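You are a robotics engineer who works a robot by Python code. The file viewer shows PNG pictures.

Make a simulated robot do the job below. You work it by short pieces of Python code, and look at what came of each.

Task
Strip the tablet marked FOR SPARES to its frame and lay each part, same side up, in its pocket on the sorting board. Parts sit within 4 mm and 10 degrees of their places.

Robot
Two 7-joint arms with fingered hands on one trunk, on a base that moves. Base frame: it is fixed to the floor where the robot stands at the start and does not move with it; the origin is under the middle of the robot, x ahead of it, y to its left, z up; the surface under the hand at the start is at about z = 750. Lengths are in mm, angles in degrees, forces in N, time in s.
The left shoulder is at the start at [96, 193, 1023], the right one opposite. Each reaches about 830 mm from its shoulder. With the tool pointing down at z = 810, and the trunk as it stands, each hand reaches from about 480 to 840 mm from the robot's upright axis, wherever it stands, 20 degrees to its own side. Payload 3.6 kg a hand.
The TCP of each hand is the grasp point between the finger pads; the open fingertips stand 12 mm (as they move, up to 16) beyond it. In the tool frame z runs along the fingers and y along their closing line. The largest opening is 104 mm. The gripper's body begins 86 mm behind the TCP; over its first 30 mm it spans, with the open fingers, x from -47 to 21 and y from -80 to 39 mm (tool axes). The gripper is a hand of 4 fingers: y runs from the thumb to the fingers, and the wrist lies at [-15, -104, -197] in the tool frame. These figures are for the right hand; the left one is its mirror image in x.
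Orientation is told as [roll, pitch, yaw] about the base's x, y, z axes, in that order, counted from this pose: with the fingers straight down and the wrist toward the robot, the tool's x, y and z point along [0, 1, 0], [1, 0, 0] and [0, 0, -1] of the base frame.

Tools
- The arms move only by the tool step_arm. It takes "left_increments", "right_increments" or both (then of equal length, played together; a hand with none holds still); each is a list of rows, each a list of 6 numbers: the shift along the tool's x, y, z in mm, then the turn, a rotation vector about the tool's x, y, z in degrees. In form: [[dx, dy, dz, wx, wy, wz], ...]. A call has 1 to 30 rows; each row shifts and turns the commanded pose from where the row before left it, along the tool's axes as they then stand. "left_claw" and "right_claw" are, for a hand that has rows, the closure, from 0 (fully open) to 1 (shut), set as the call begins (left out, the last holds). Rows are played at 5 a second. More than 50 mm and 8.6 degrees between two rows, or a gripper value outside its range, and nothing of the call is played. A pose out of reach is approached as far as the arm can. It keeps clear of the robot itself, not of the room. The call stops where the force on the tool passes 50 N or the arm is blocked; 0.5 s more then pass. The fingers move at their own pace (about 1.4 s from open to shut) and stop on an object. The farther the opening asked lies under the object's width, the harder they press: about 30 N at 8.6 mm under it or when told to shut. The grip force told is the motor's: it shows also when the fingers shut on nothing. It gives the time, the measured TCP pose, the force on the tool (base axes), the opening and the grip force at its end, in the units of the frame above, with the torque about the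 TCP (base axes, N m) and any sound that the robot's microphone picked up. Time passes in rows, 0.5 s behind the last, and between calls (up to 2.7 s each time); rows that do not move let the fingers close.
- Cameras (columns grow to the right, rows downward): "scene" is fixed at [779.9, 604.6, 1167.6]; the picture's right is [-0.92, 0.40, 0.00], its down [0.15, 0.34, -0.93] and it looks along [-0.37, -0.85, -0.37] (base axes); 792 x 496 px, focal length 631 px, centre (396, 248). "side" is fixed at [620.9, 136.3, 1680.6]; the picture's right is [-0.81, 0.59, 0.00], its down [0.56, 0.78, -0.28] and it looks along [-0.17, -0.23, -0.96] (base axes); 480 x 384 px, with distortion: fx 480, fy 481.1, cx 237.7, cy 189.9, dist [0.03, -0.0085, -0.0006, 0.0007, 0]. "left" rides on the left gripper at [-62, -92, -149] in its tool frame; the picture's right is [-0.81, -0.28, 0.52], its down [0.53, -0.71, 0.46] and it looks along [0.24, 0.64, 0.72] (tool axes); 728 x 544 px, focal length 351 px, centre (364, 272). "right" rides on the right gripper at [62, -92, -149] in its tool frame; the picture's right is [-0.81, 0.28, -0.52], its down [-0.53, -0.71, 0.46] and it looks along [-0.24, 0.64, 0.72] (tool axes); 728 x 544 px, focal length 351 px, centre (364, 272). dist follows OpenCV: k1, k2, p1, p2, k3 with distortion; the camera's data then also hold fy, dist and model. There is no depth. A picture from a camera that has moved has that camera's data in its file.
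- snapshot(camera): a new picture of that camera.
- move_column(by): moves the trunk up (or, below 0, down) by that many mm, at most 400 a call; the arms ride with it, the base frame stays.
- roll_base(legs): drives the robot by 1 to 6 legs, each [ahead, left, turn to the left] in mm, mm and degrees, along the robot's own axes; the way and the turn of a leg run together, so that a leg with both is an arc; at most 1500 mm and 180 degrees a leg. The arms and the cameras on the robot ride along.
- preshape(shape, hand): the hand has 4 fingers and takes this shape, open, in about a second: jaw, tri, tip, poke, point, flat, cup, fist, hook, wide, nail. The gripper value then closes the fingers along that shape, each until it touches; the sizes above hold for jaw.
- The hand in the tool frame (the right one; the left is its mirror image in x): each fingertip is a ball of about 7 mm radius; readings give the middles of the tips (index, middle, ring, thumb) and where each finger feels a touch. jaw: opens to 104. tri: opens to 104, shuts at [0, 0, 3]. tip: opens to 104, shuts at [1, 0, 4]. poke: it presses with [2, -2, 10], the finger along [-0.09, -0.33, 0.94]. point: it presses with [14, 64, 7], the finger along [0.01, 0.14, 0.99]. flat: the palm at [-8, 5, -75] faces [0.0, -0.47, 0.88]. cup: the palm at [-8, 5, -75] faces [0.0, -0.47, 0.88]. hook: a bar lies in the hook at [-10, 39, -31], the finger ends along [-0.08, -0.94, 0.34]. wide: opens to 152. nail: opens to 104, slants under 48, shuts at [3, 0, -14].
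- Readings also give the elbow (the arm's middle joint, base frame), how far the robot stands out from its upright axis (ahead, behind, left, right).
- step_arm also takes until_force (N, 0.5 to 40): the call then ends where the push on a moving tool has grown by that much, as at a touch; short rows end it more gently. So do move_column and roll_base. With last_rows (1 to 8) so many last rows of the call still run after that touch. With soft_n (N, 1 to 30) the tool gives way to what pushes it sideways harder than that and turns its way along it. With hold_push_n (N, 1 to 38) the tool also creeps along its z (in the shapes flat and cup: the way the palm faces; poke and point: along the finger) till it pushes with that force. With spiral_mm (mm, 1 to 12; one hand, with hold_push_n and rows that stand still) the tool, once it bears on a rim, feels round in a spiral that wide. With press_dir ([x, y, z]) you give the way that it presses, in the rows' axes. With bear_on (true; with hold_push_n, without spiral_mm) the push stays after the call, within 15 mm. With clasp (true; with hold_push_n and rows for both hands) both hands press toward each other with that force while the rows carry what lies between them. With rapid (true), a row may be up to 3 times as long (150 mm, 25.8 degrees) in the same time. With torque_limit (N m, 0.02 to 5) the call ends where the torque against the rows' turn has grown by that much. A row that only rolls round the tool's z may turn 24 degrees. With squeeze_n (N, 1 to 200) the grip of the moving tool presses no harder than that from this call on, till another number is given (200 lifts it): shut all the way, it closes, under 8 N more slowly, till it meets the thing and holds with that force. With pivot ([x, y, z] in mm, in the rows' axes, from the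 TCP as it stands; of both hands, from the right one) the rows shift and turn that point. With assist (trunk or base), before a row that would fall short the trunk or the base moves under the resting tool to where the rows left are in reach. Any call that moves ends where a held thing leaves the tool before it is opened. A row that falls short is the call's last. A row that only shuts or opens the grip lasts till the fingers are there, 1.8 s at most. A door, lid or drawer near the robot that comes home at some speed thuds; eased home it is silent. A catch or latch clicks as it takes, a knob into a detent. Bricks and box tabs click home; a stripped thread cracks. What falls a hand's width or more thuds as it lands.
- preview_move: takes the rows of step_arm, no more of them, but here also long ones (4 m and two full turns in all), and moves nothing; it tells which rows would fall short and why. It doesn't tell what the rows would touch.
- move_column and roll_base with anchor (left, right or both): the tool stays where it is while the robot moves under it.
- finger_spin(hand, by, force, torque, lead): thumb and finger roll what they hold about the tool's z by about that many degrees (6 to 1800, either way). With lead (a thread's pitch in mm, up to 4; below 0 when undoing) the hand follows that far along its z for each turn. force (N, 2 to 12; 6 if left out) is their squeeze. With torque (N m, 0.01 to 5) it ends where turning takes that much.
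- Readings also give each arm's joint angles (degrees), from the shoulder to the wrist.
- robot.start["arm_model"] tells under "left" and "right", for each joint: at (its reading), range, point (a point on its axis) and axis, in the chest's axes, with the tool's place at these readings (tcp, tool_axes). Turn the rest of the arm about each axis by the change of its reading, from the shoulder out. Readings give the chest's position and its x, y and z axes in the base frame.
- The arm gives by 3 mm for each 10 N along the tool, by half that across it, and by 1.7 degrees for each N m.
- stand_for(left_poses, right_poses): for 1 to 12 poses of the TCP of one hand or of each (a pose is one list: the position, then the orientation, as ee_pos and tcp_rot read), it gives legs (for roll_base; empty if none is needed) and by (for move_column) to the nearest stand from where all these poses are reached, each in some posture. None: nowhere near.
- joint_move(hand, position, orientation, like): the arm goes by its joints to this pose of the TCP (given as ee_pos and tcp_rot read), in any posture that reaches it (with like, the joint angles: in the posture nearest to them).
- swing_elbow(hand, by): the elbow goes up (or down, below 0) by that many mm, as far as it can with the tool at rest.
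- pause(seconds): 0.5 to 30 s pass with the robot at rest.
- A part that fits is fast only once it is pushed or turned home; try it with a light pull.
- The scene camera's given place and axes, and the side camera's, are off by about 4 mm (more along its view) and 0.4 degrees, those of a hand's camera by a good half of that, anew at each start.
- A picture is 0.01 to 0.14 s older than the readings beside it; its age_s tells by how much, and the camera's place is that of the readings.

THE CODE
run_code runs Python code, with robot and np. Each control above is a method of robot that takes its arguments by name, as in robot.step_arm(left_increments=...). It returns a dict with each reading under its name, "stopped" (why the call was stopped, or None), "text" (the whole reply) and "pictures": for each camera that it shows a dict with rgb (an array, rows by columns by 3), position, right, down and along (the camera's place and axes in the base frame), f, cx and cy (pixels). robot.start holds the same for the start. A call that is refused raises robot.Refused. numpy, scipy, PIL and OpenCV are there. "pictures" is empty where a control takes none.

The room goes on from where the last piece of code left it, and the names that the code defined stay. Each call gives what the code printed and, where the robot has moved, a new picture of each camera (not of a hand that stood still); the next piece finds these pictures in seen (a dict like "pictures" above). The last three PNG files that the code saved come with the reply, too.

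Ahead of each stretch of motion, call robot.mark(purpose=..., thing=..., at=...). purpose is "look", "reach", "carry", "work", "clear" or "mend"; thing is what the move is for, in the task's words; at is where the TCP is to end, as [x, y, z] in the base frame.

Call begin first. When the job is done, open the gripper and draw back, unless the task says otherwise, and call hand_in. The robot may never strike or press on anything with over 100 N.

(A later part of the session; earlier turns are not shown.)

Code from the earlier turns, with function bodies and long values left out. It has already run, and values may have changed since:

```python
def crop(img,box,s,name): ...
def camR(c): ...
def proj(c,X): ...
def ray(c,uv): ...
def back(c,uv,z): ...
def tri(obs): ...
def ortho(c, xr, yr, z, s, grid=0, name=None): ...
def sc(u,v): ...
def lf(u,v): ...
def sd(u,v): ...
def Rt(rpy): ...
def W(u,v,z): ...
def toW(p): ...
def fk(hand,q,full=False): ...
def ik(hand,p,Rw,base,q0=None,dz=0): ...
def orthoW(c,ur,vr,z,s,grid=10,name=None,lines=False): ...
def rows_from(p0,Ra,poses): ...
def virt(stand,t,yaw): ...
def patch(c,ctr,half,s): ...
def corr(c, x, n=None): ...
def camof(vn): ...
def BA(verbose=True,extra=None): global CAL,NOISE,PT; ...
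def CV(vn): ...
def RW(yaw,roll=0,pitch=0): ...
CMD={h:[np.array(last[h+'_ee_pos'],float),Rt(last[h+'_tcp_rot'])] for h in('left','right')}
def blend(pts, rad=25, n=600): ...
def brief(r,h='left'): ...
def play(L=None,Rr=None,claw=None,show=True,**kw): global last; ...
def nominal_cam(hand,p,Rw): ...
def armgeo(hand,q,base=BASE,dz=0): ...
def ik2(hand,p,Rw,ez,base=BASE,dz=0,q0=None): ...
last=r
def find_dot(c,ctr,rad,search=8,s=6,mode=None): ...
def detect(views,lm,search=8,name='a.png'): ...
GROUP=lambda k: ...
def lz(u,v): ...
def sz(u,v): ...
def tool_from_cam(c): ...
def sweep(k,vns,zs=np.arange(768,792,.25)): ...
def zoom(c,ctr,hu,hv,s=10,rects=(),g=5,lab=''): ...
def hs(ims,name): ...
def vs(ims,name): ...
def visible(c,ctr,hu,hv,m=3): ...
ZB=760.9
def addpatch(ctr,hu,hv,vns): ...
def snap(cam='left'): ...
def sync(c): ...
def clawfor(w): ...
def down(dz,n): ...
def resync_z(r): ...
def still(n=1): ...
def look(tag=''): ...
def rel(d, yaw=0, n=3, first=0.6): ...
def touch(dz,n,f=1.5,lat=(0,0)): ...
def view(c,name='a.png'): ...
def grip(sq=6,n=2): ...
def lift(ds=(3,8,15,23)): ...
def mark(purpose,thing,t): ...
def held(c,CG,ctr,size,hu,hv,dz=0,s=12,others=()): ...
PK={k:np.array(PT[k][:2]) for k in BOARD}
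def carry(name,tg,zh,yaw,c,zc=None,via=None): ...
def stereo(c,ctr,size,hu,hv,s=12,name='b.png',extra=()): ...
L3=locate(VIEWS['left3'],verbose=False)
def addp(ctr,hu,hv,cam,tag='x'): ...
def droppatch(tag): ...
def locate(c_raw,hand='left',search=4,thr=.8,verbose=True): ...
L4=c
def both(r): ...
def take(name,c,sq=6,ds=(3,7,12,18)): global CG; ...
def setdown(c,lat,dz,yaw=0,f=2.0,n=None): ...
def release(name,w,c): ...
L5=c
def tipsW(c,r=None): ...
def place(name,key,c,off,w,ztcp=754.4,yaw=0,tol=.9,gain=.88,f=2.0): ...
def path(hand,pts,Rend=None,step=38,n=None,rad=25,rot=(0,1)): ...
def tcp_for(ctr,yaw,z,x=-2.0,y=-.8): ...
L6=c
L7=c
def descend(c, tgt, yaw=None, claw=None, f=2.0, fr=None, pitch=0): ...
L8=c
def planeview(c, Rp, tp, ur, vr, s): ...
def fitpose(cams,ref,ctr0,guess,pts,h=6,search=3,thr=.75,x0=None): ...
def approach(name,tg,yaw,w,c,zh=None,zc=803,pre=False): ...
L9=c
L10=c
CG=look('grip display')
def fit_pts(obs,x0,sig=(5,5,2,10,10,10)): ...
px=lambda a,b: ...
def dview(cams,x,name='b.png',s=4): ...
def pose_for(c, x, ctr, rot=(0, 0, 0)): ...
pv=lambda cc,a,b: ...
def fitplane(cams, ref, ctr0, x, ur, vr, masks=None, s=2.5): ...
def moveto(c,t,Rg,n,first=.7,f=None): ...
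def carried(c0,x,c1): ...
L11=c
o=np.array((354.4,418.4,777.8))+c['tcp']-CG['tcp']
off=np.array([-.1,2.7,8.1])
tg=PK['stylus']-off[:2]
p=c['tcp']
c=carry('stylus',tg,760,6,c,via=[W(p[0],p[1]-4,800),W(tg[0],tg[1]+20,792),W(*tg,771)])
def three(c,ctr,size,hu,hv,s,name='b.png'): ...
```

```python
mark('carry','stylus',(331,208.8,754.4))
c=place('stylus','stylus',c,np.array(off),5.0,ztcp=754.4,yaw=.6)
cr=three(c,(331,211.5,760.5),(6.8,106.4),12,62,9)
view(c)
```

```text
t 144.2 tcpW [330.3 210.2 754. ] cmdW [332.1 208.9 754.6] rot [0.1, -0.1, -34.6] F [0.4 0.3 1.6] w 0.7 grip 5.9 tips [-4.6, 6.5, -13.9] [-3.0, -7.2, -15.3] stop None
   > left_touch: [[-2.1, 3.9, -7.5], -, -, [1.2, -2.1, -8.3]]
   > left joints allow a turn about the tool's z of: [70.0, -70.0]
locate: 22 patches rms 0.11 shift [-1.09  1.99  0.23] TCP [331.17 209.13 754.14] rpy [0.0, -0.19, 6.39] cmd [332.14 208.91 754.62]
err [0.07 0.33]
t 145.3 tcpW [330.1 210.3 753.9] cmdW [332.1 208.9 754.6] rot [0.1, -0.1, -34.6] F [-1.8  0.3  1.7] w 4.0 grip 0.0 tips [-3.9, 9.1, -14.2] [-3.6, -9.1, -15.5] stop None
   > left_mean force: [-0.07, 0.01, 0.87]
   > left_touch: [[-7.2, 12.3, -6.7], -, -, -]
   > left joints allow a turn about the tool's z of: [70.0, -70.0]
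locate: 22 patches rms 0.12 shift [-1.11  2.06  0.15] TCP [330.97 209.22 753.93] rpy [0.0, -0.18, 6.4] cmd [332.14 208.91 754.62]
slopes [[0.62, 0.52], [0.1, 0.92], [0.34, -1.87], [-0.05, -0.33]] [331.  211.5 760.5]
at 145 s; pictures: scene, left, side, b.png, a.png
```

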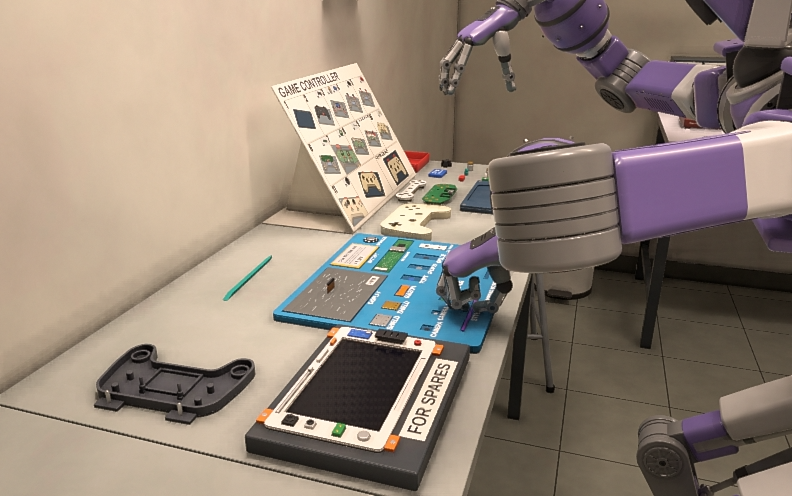

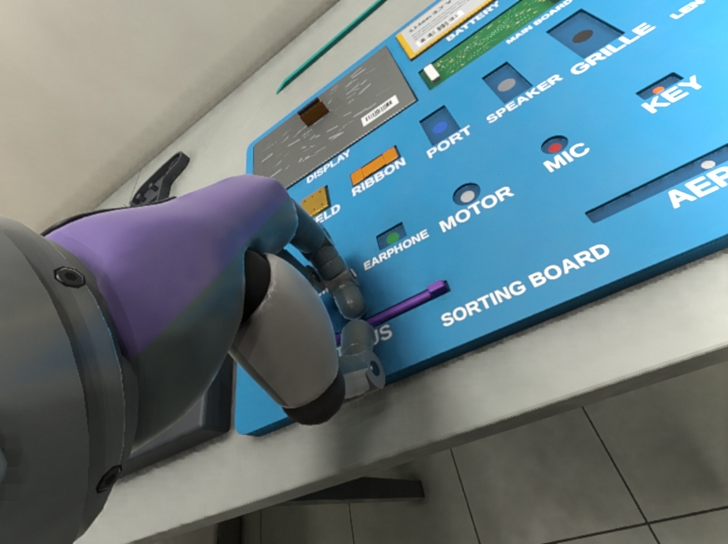

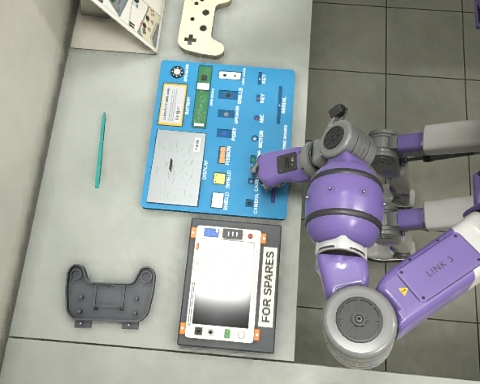

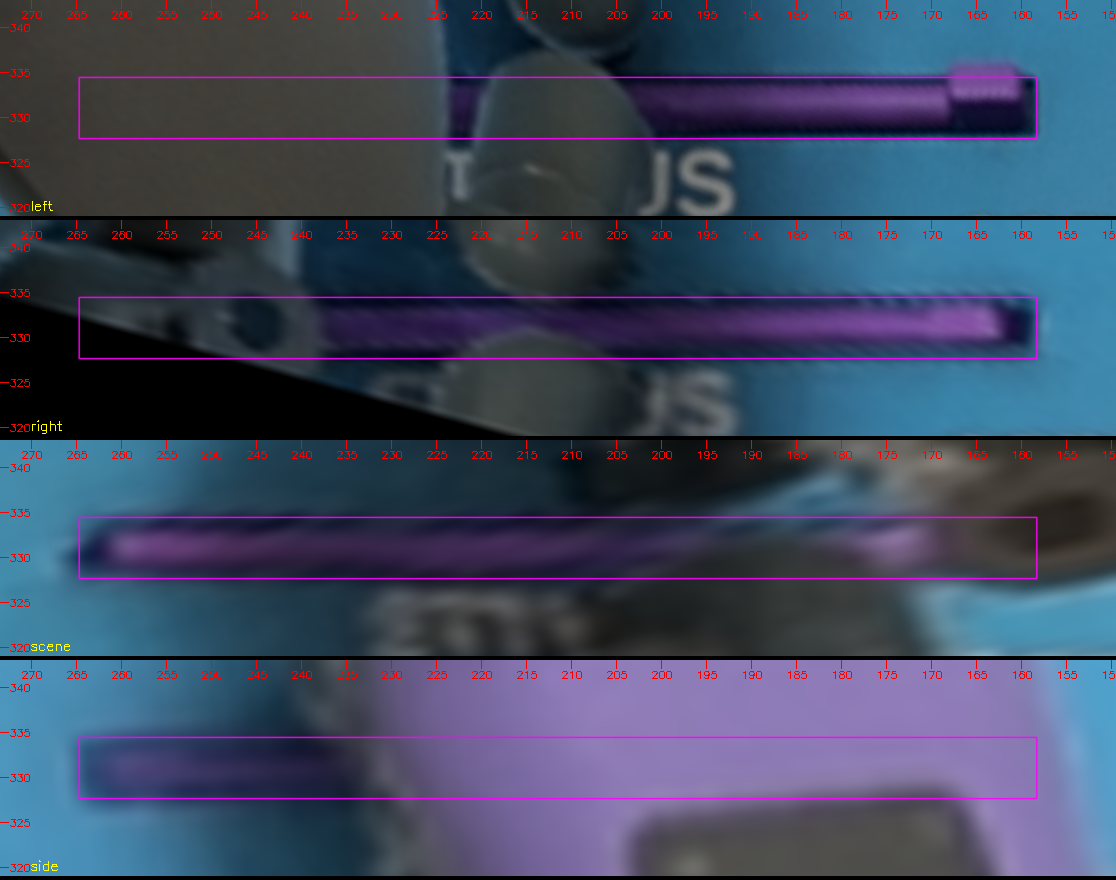

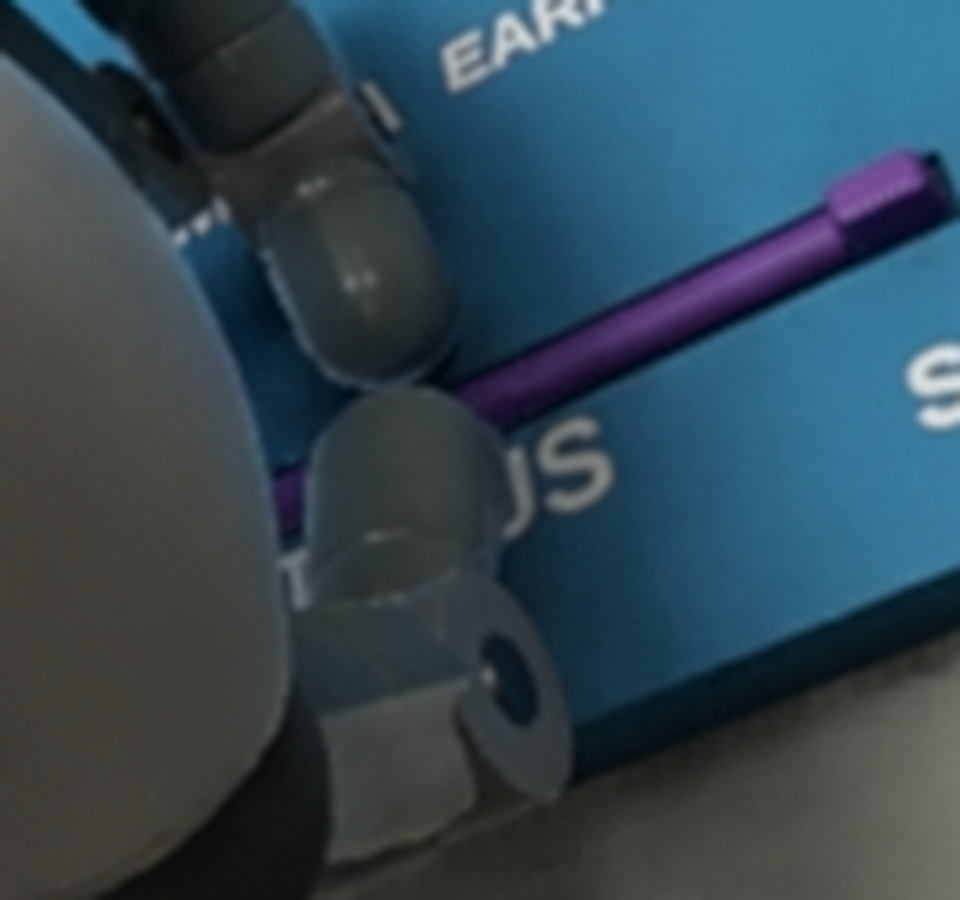

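```python
sd=corr(snap('side'),CAL['side']);sc=corr(snap('scene'),CAL['scene'])
for n,x in (('L4',L4),('L5',L5),('L7',L7),('L10',L10),('L11',L11)): print(n,toW(x['position']).round(), x.get('tcp'))
ims=[zoom(x,(468,435,778),14,85,7,[(468,468,4,80),(468,398.5,4,26),(468,366.5,4,13)],lab=n,g=10) for n,x in (('L10',L10),('L11',L11),('L7',L7),('side',sd),('scene',sc))]
vs(ims,'b.png')
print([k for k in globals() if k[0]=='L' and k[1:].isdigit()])
```

```text
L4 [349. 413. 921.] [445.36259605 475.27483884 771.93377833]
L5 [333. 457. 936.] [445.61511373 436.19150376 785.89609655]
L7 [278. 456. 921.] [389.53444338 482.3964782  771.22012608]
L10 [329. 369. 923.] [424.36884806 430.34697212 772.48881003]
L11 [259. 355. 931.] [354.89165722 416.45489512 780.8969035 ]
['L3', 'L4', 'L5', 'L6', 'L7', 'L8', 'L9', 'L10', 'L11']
at 145 s; pictures: b.png
```

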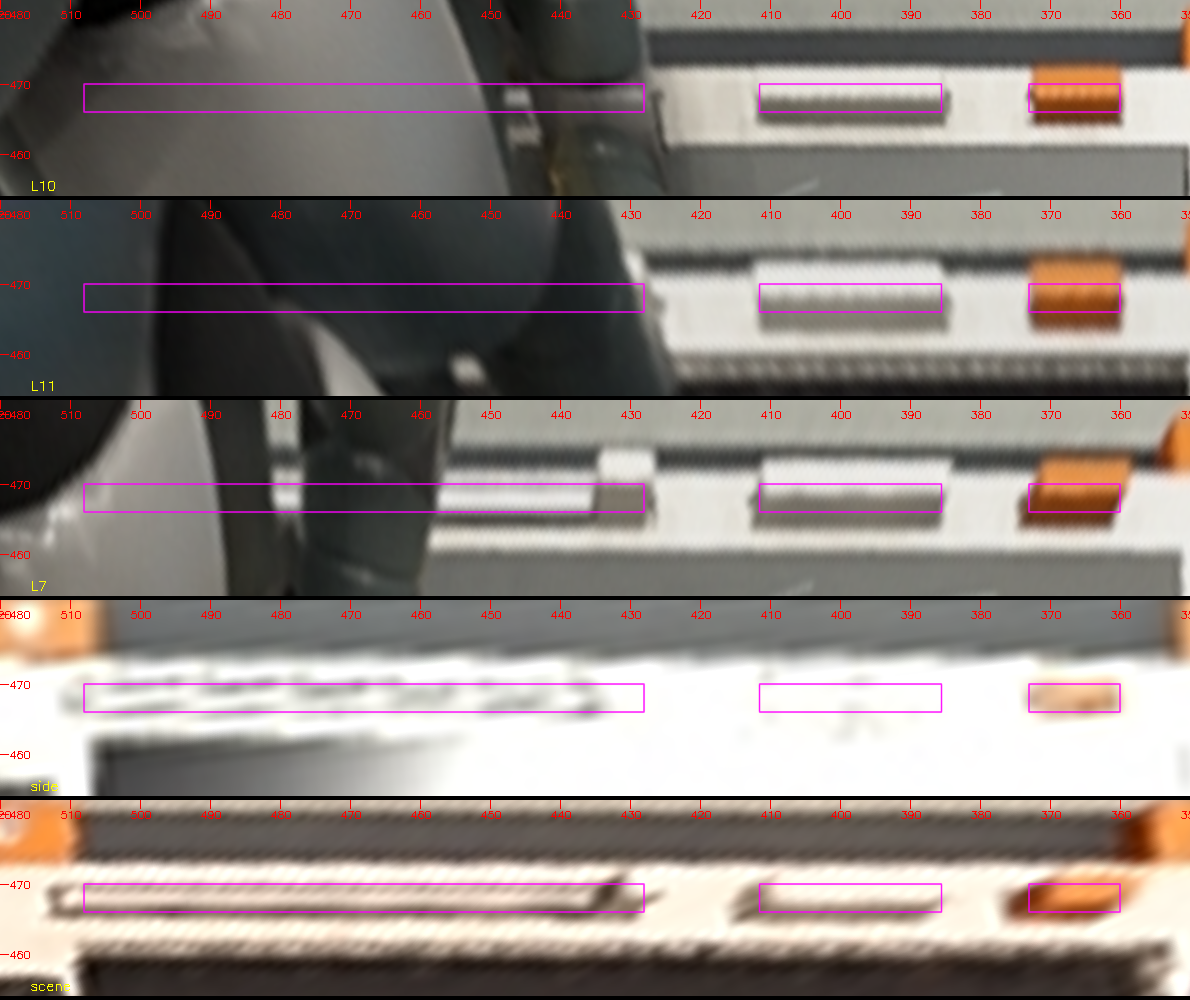

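```python
cr=locate(snap('right'),'right',verbose=False)
ims=[zoom(x,(331,51.7,ZB),10,55,11,[(331.1,51.7,6.4,86.4)],lab=n) for n,x in (('left',c),('right',cr))]
ims+=[zoom(x,(377,17,ZB),10,55,11,[(377.1,-6.2,6.4,28.4),(377,39.7,6.4,15.4)],lab=n) for n,x in (('left',c),('right',cr))]
vs(ims,'b.png')
ims=[zoom(x,(468,470,778),12,55,11,[(468,469.5,4,84)],lab=n,g=5) for n,x in (('L3',L3),('L6',L6),('L8',L8),('L9',L9))]
vs(ims,'a.png')
```

```text
at 145 s; pictures: b.png, a.png
```

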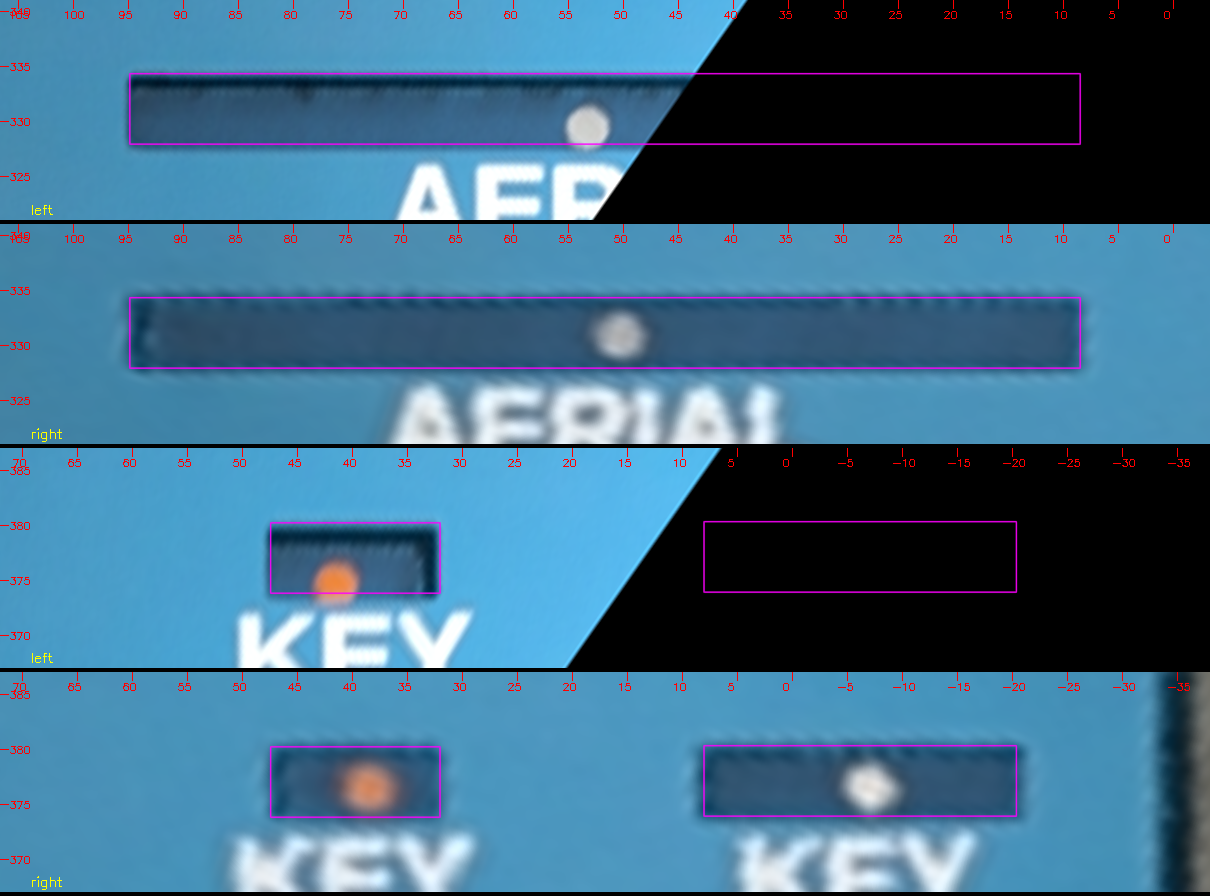

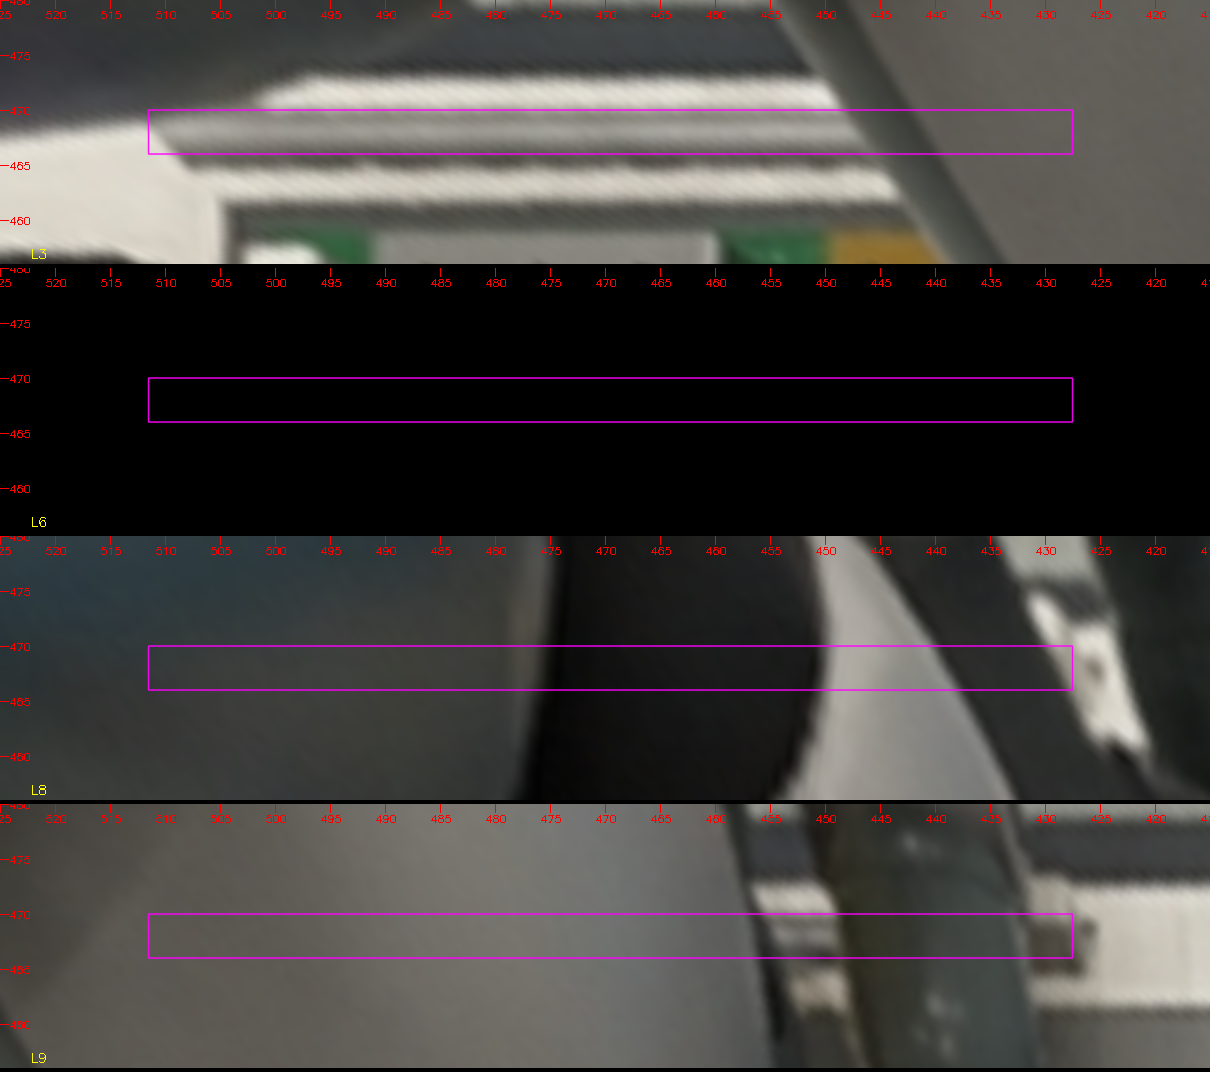

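```python
tg=(468.1,466.8,769.7)
c=approach('aerial',tg,6,7.5,c,zh=780)
cr=three(c,(468,469.5,777.8),(4,84),12,55,10)
view(c)
```

```text
t 148.3 tcpW [467.4 466.6 782.2] cmdW [468.1 466.8 780. ] rot [0.1, -0.1, -34.6] F [-0.3  0.4  0.3] w 8.2 grip 0.0 tips [-3.1, 11.4, -14.3] [-1.5, -12.2, -15.1] stop None
   > left joints allow a turn about the tool's z of: [110.0, -150.0]
[134.1, 72.7, -107.0, 101.9, 63.3, -51.6, 47.2] [ 101.  583. 1032.]
locate: 2 patches rms 0.17 shift [-0.53  0.2   0.11] TCP [467.79 466.8  781.91] rpy [0.15, -0.09, 6.43] cmd [468.1 466.8 780. ]
slopes [[0.58, 0.49], [0.46, 1.63], [0.7, -1.29], [0.1, -0.05]] [468.  469.5 777.8]
at 148 s; pictures: scene, left, side, b.png, a.png
```

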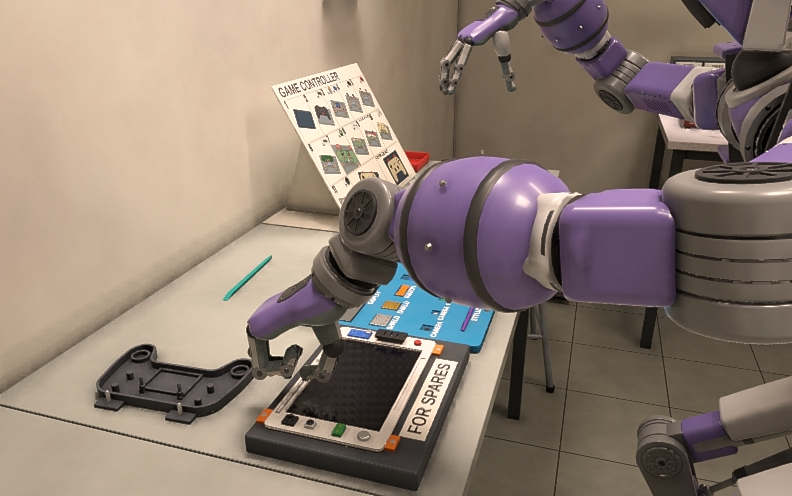

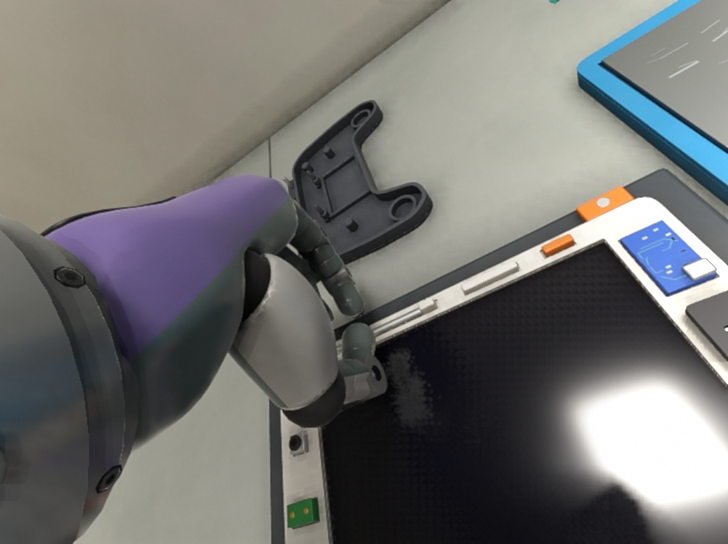

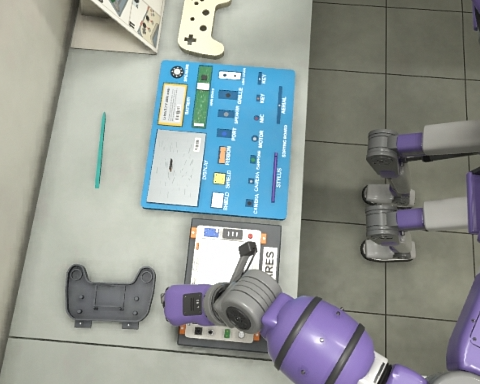

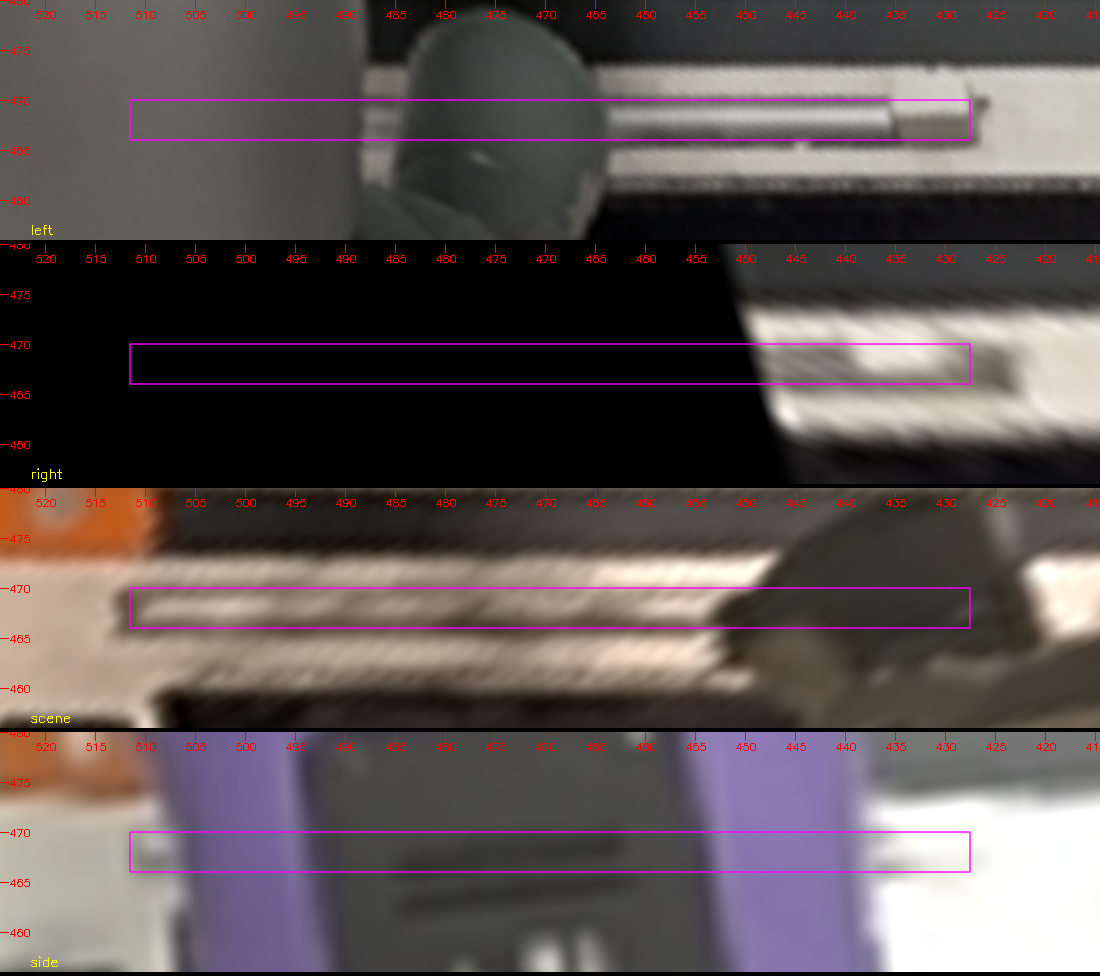

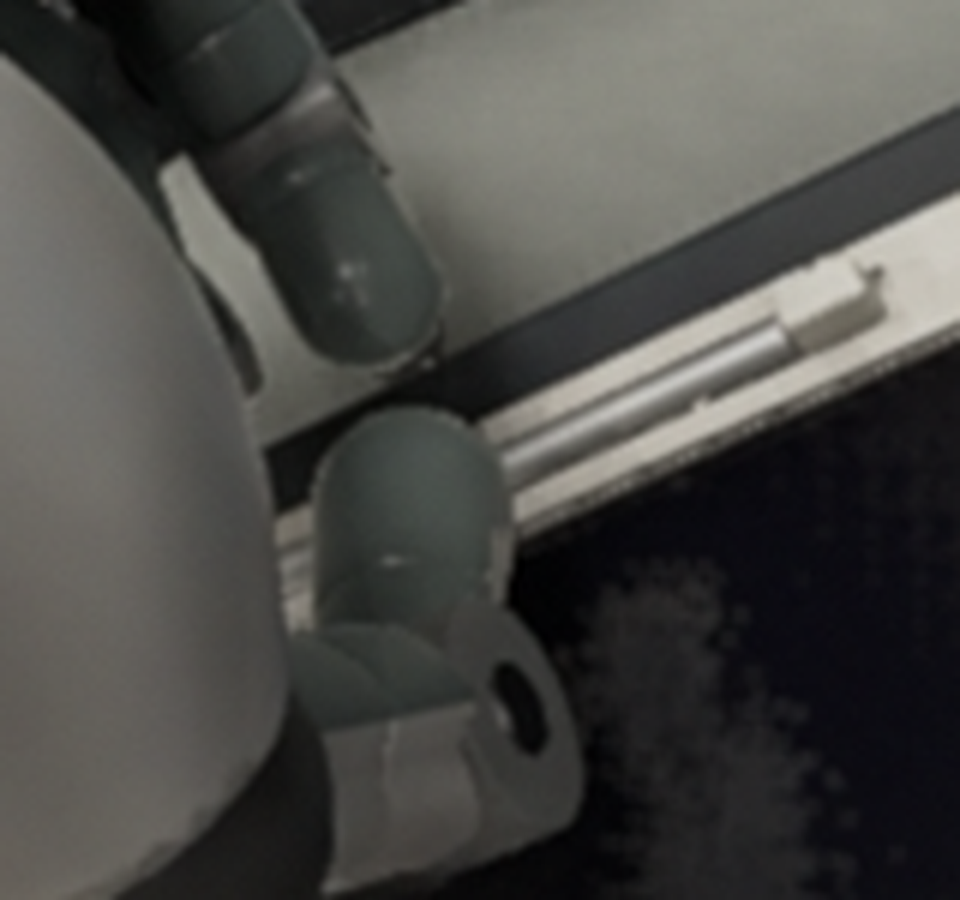

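```python
tg=(468.2,466.6,769.6)
r=descend(c,tg,6)
c=look('down');print(tipsW(c))
vs([zoom(c,(468,469.5,777.8),12,55,10,[(468,469.5,4,84)])],'b.png');view(c)
```

```text
t 150.0 tcpW [468.2 467.1 769.9] cmdW [468.4 466.6 768.8] rot [0.1, -0.1, -35.1] F [ 0.9 -0.4  0.4] w 8.2 grip 0.2 tips [-3.1, 11.4, -14.3] [-1.5, -12.2, -15.1] stop None
   > left joints allow a turn about the tool's z of: [110.0, -150.0]
locate: 2 patches rms 0.11 shift [-1.34  0.91  0.12] TCP [468.74 467.27 769.88] rpy [0.02, -0.09, 5.94] cmd [468.42 466.6  768.84]
[array([480.4, 465.4, 784.2]), array([456.7, 464.5, 785. ])]
at 150 s; pictures: scene, left, side, b.png, a.png
```

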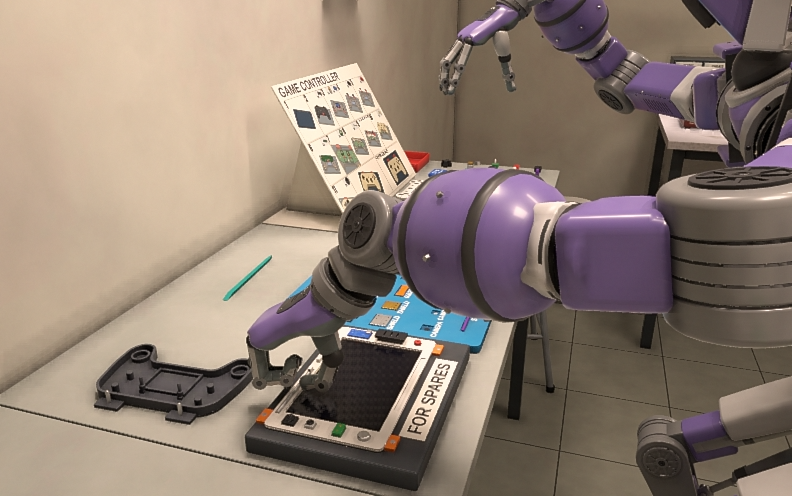

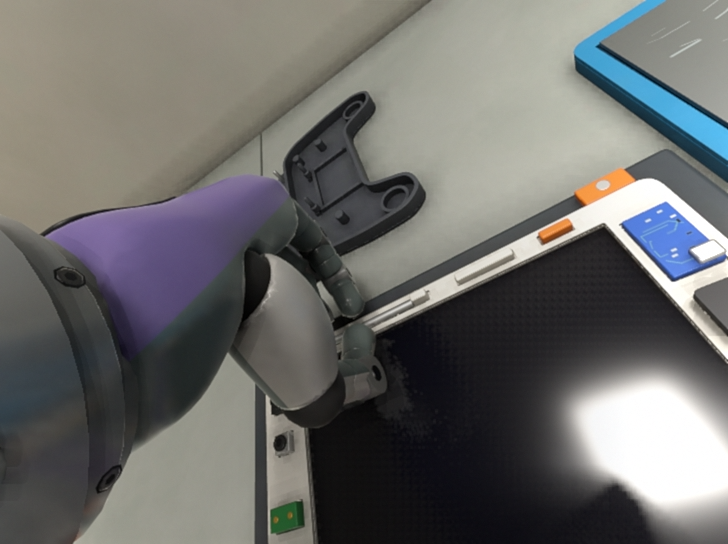

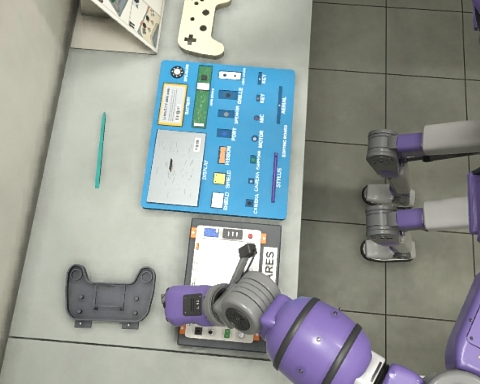

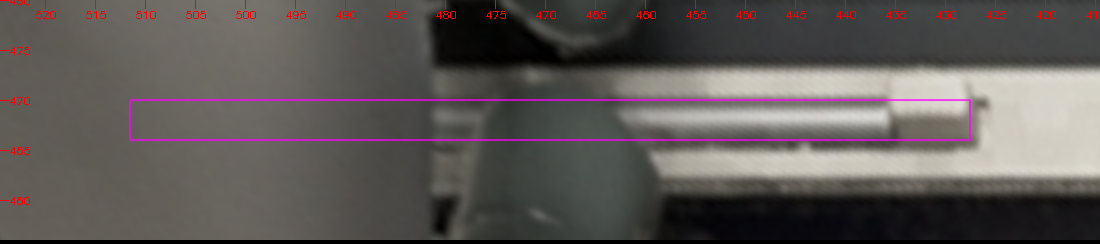

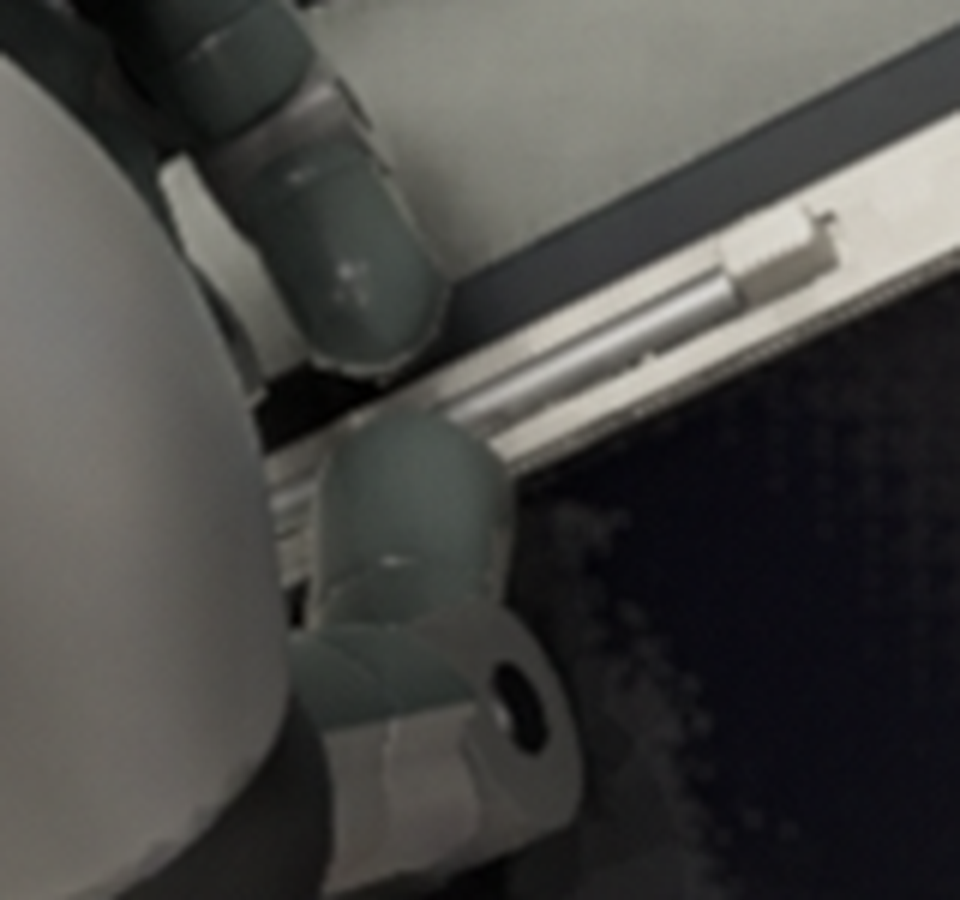

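```python
mark('work','aerial',c['tcp'])
r=grip(6);CG=look('grip aerial')
ok=both(r) and r['left_opening']<2.5 if 'left_opening' in r else both(r)
print(ok,[k for k in r.keys()])
vs([zoom(CG,(468,469.5,777.8),12,55,10,[(468,469.5,4,84)])],'b.png');view(CG)
```

```text
t 151.1 tcpW [468.5 467.1 769.9] cmdW [468.4 466.6 768.8] rot [0.1, -0.1, -35.1] F [ 2.1  0.1 -0.8] w 0.4 grip 5.5 tips [-4.9, 6.3, -14.8] [-2.5, -9.3, -14.9] stop None
   > left_mean force: [0.39, -0.23, 0.49]
   > left_touch: [[-0.2, 1.0, -7.6], -, -, [0.7, -3.4, -7.6]]
   > left joints allow a turn about the tool's z of: [110.0, -150.0]
locate: 2 patches rms 0.09 shift [-1.31  0.88 -0.13] TCP [468.95 467.25 769.76] rpy [0.03, -0.09, 5.92] cmd [468.42 466.6  768.84]
True ['stopped', 'text', 't', 'left_ee_pos', 'left_tcp_rot', 'left_ft_force', 'left_mean force', 'left_ft_torque', 'left_width', 'left_finger_force', 'left_shape', 'left_fingertips', 'left_touch', 'left_joint angles', 'left_elbow', 'right_ee_pos', 'right_tcp_rot', 'right_ft_force', 'right_mean force', 'right_ft_torque', 'right_width', 'right_finger_force', 'right_shape', 'right_fingertips', 'right_joint angles', 'right_elbow', "left joints allow a turn about the tool's z of", 'trunk travel left (down, up)', 'robot x, y, heading', 'stands out', 'chest position', 'chest axes', 'pictures']
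at 151 s; pictures: scene, left, side, b.png, a.png
```

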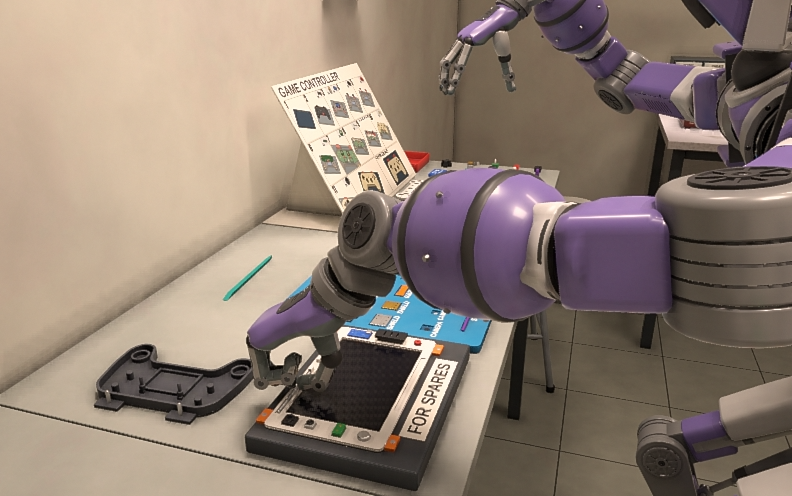

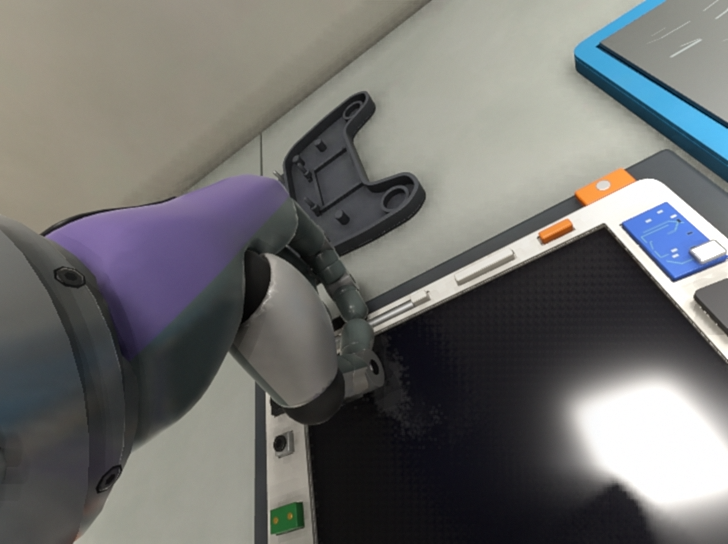

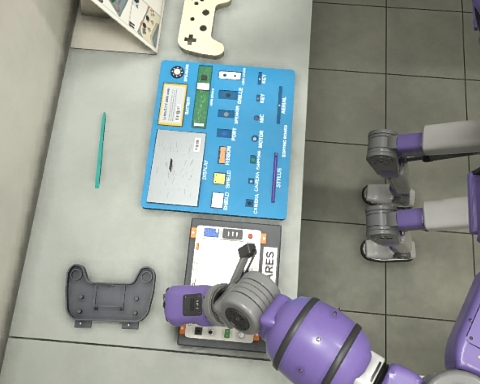

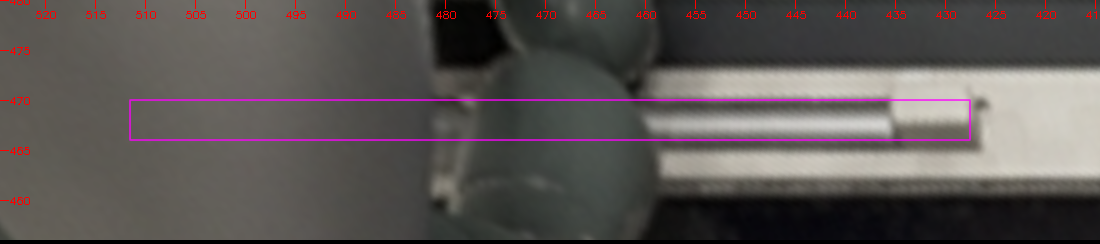

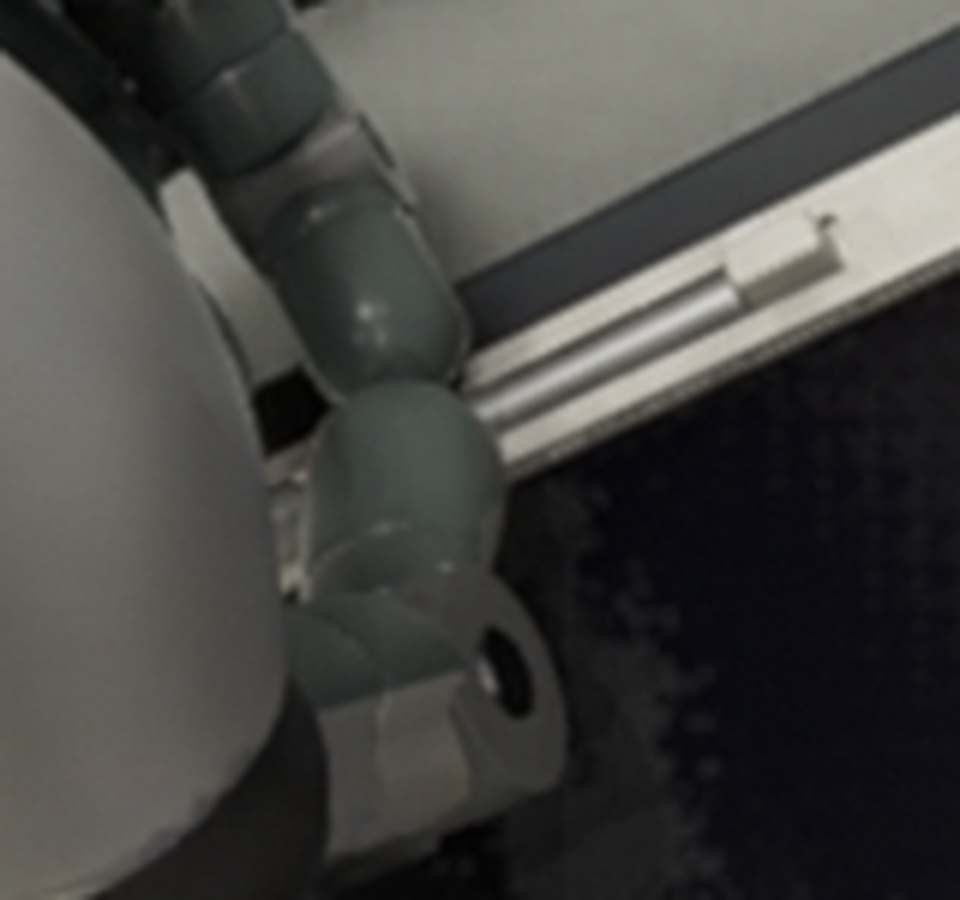

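```python
mark('carry','aerial',CG['tcp']+[0,0,18])
r=lift((3,7,12,18));c=look('lift aerial')
o=np.array([467.4,469.5,777.8])+c['tcp']-CG['tcp']
cr=three(c,o,(4,84),12,55,10);view(c)
```

```text
t 152.4 tcpW [468.7 467.4 787.8] cmdW [468.4 466.6 786.8] rot [0.0, -0.1, -35.0] F [0.1 0.8 0.4] w 0.0 grip 5.8 tips [-3.2, 6.2, -13.1] [-2.5, -9.3, -14.9] stop None
   > left_touch: [[0.3, 1.4, -8.2], -, -, [0.1, -3.5, -8.0]]
   > left joints allow a turn about the tool's z of: [110.0, -150.0]
locate: 2 patches rms 0.12 shift [-0.98  0.7   0.3 ] TCP [468.15 466.83 788.08] rpy [0.08, -0.06, 5.97] cmd [468.42 466.6  786.84]
slopes [[0.62, 0.53], [0.48, 1.71], [0.73, -1.36], [0.1, -0.05]] [466.6  469.08 796.12]
at 152 s; pictures: scene, left, side, b.png, a.png
```

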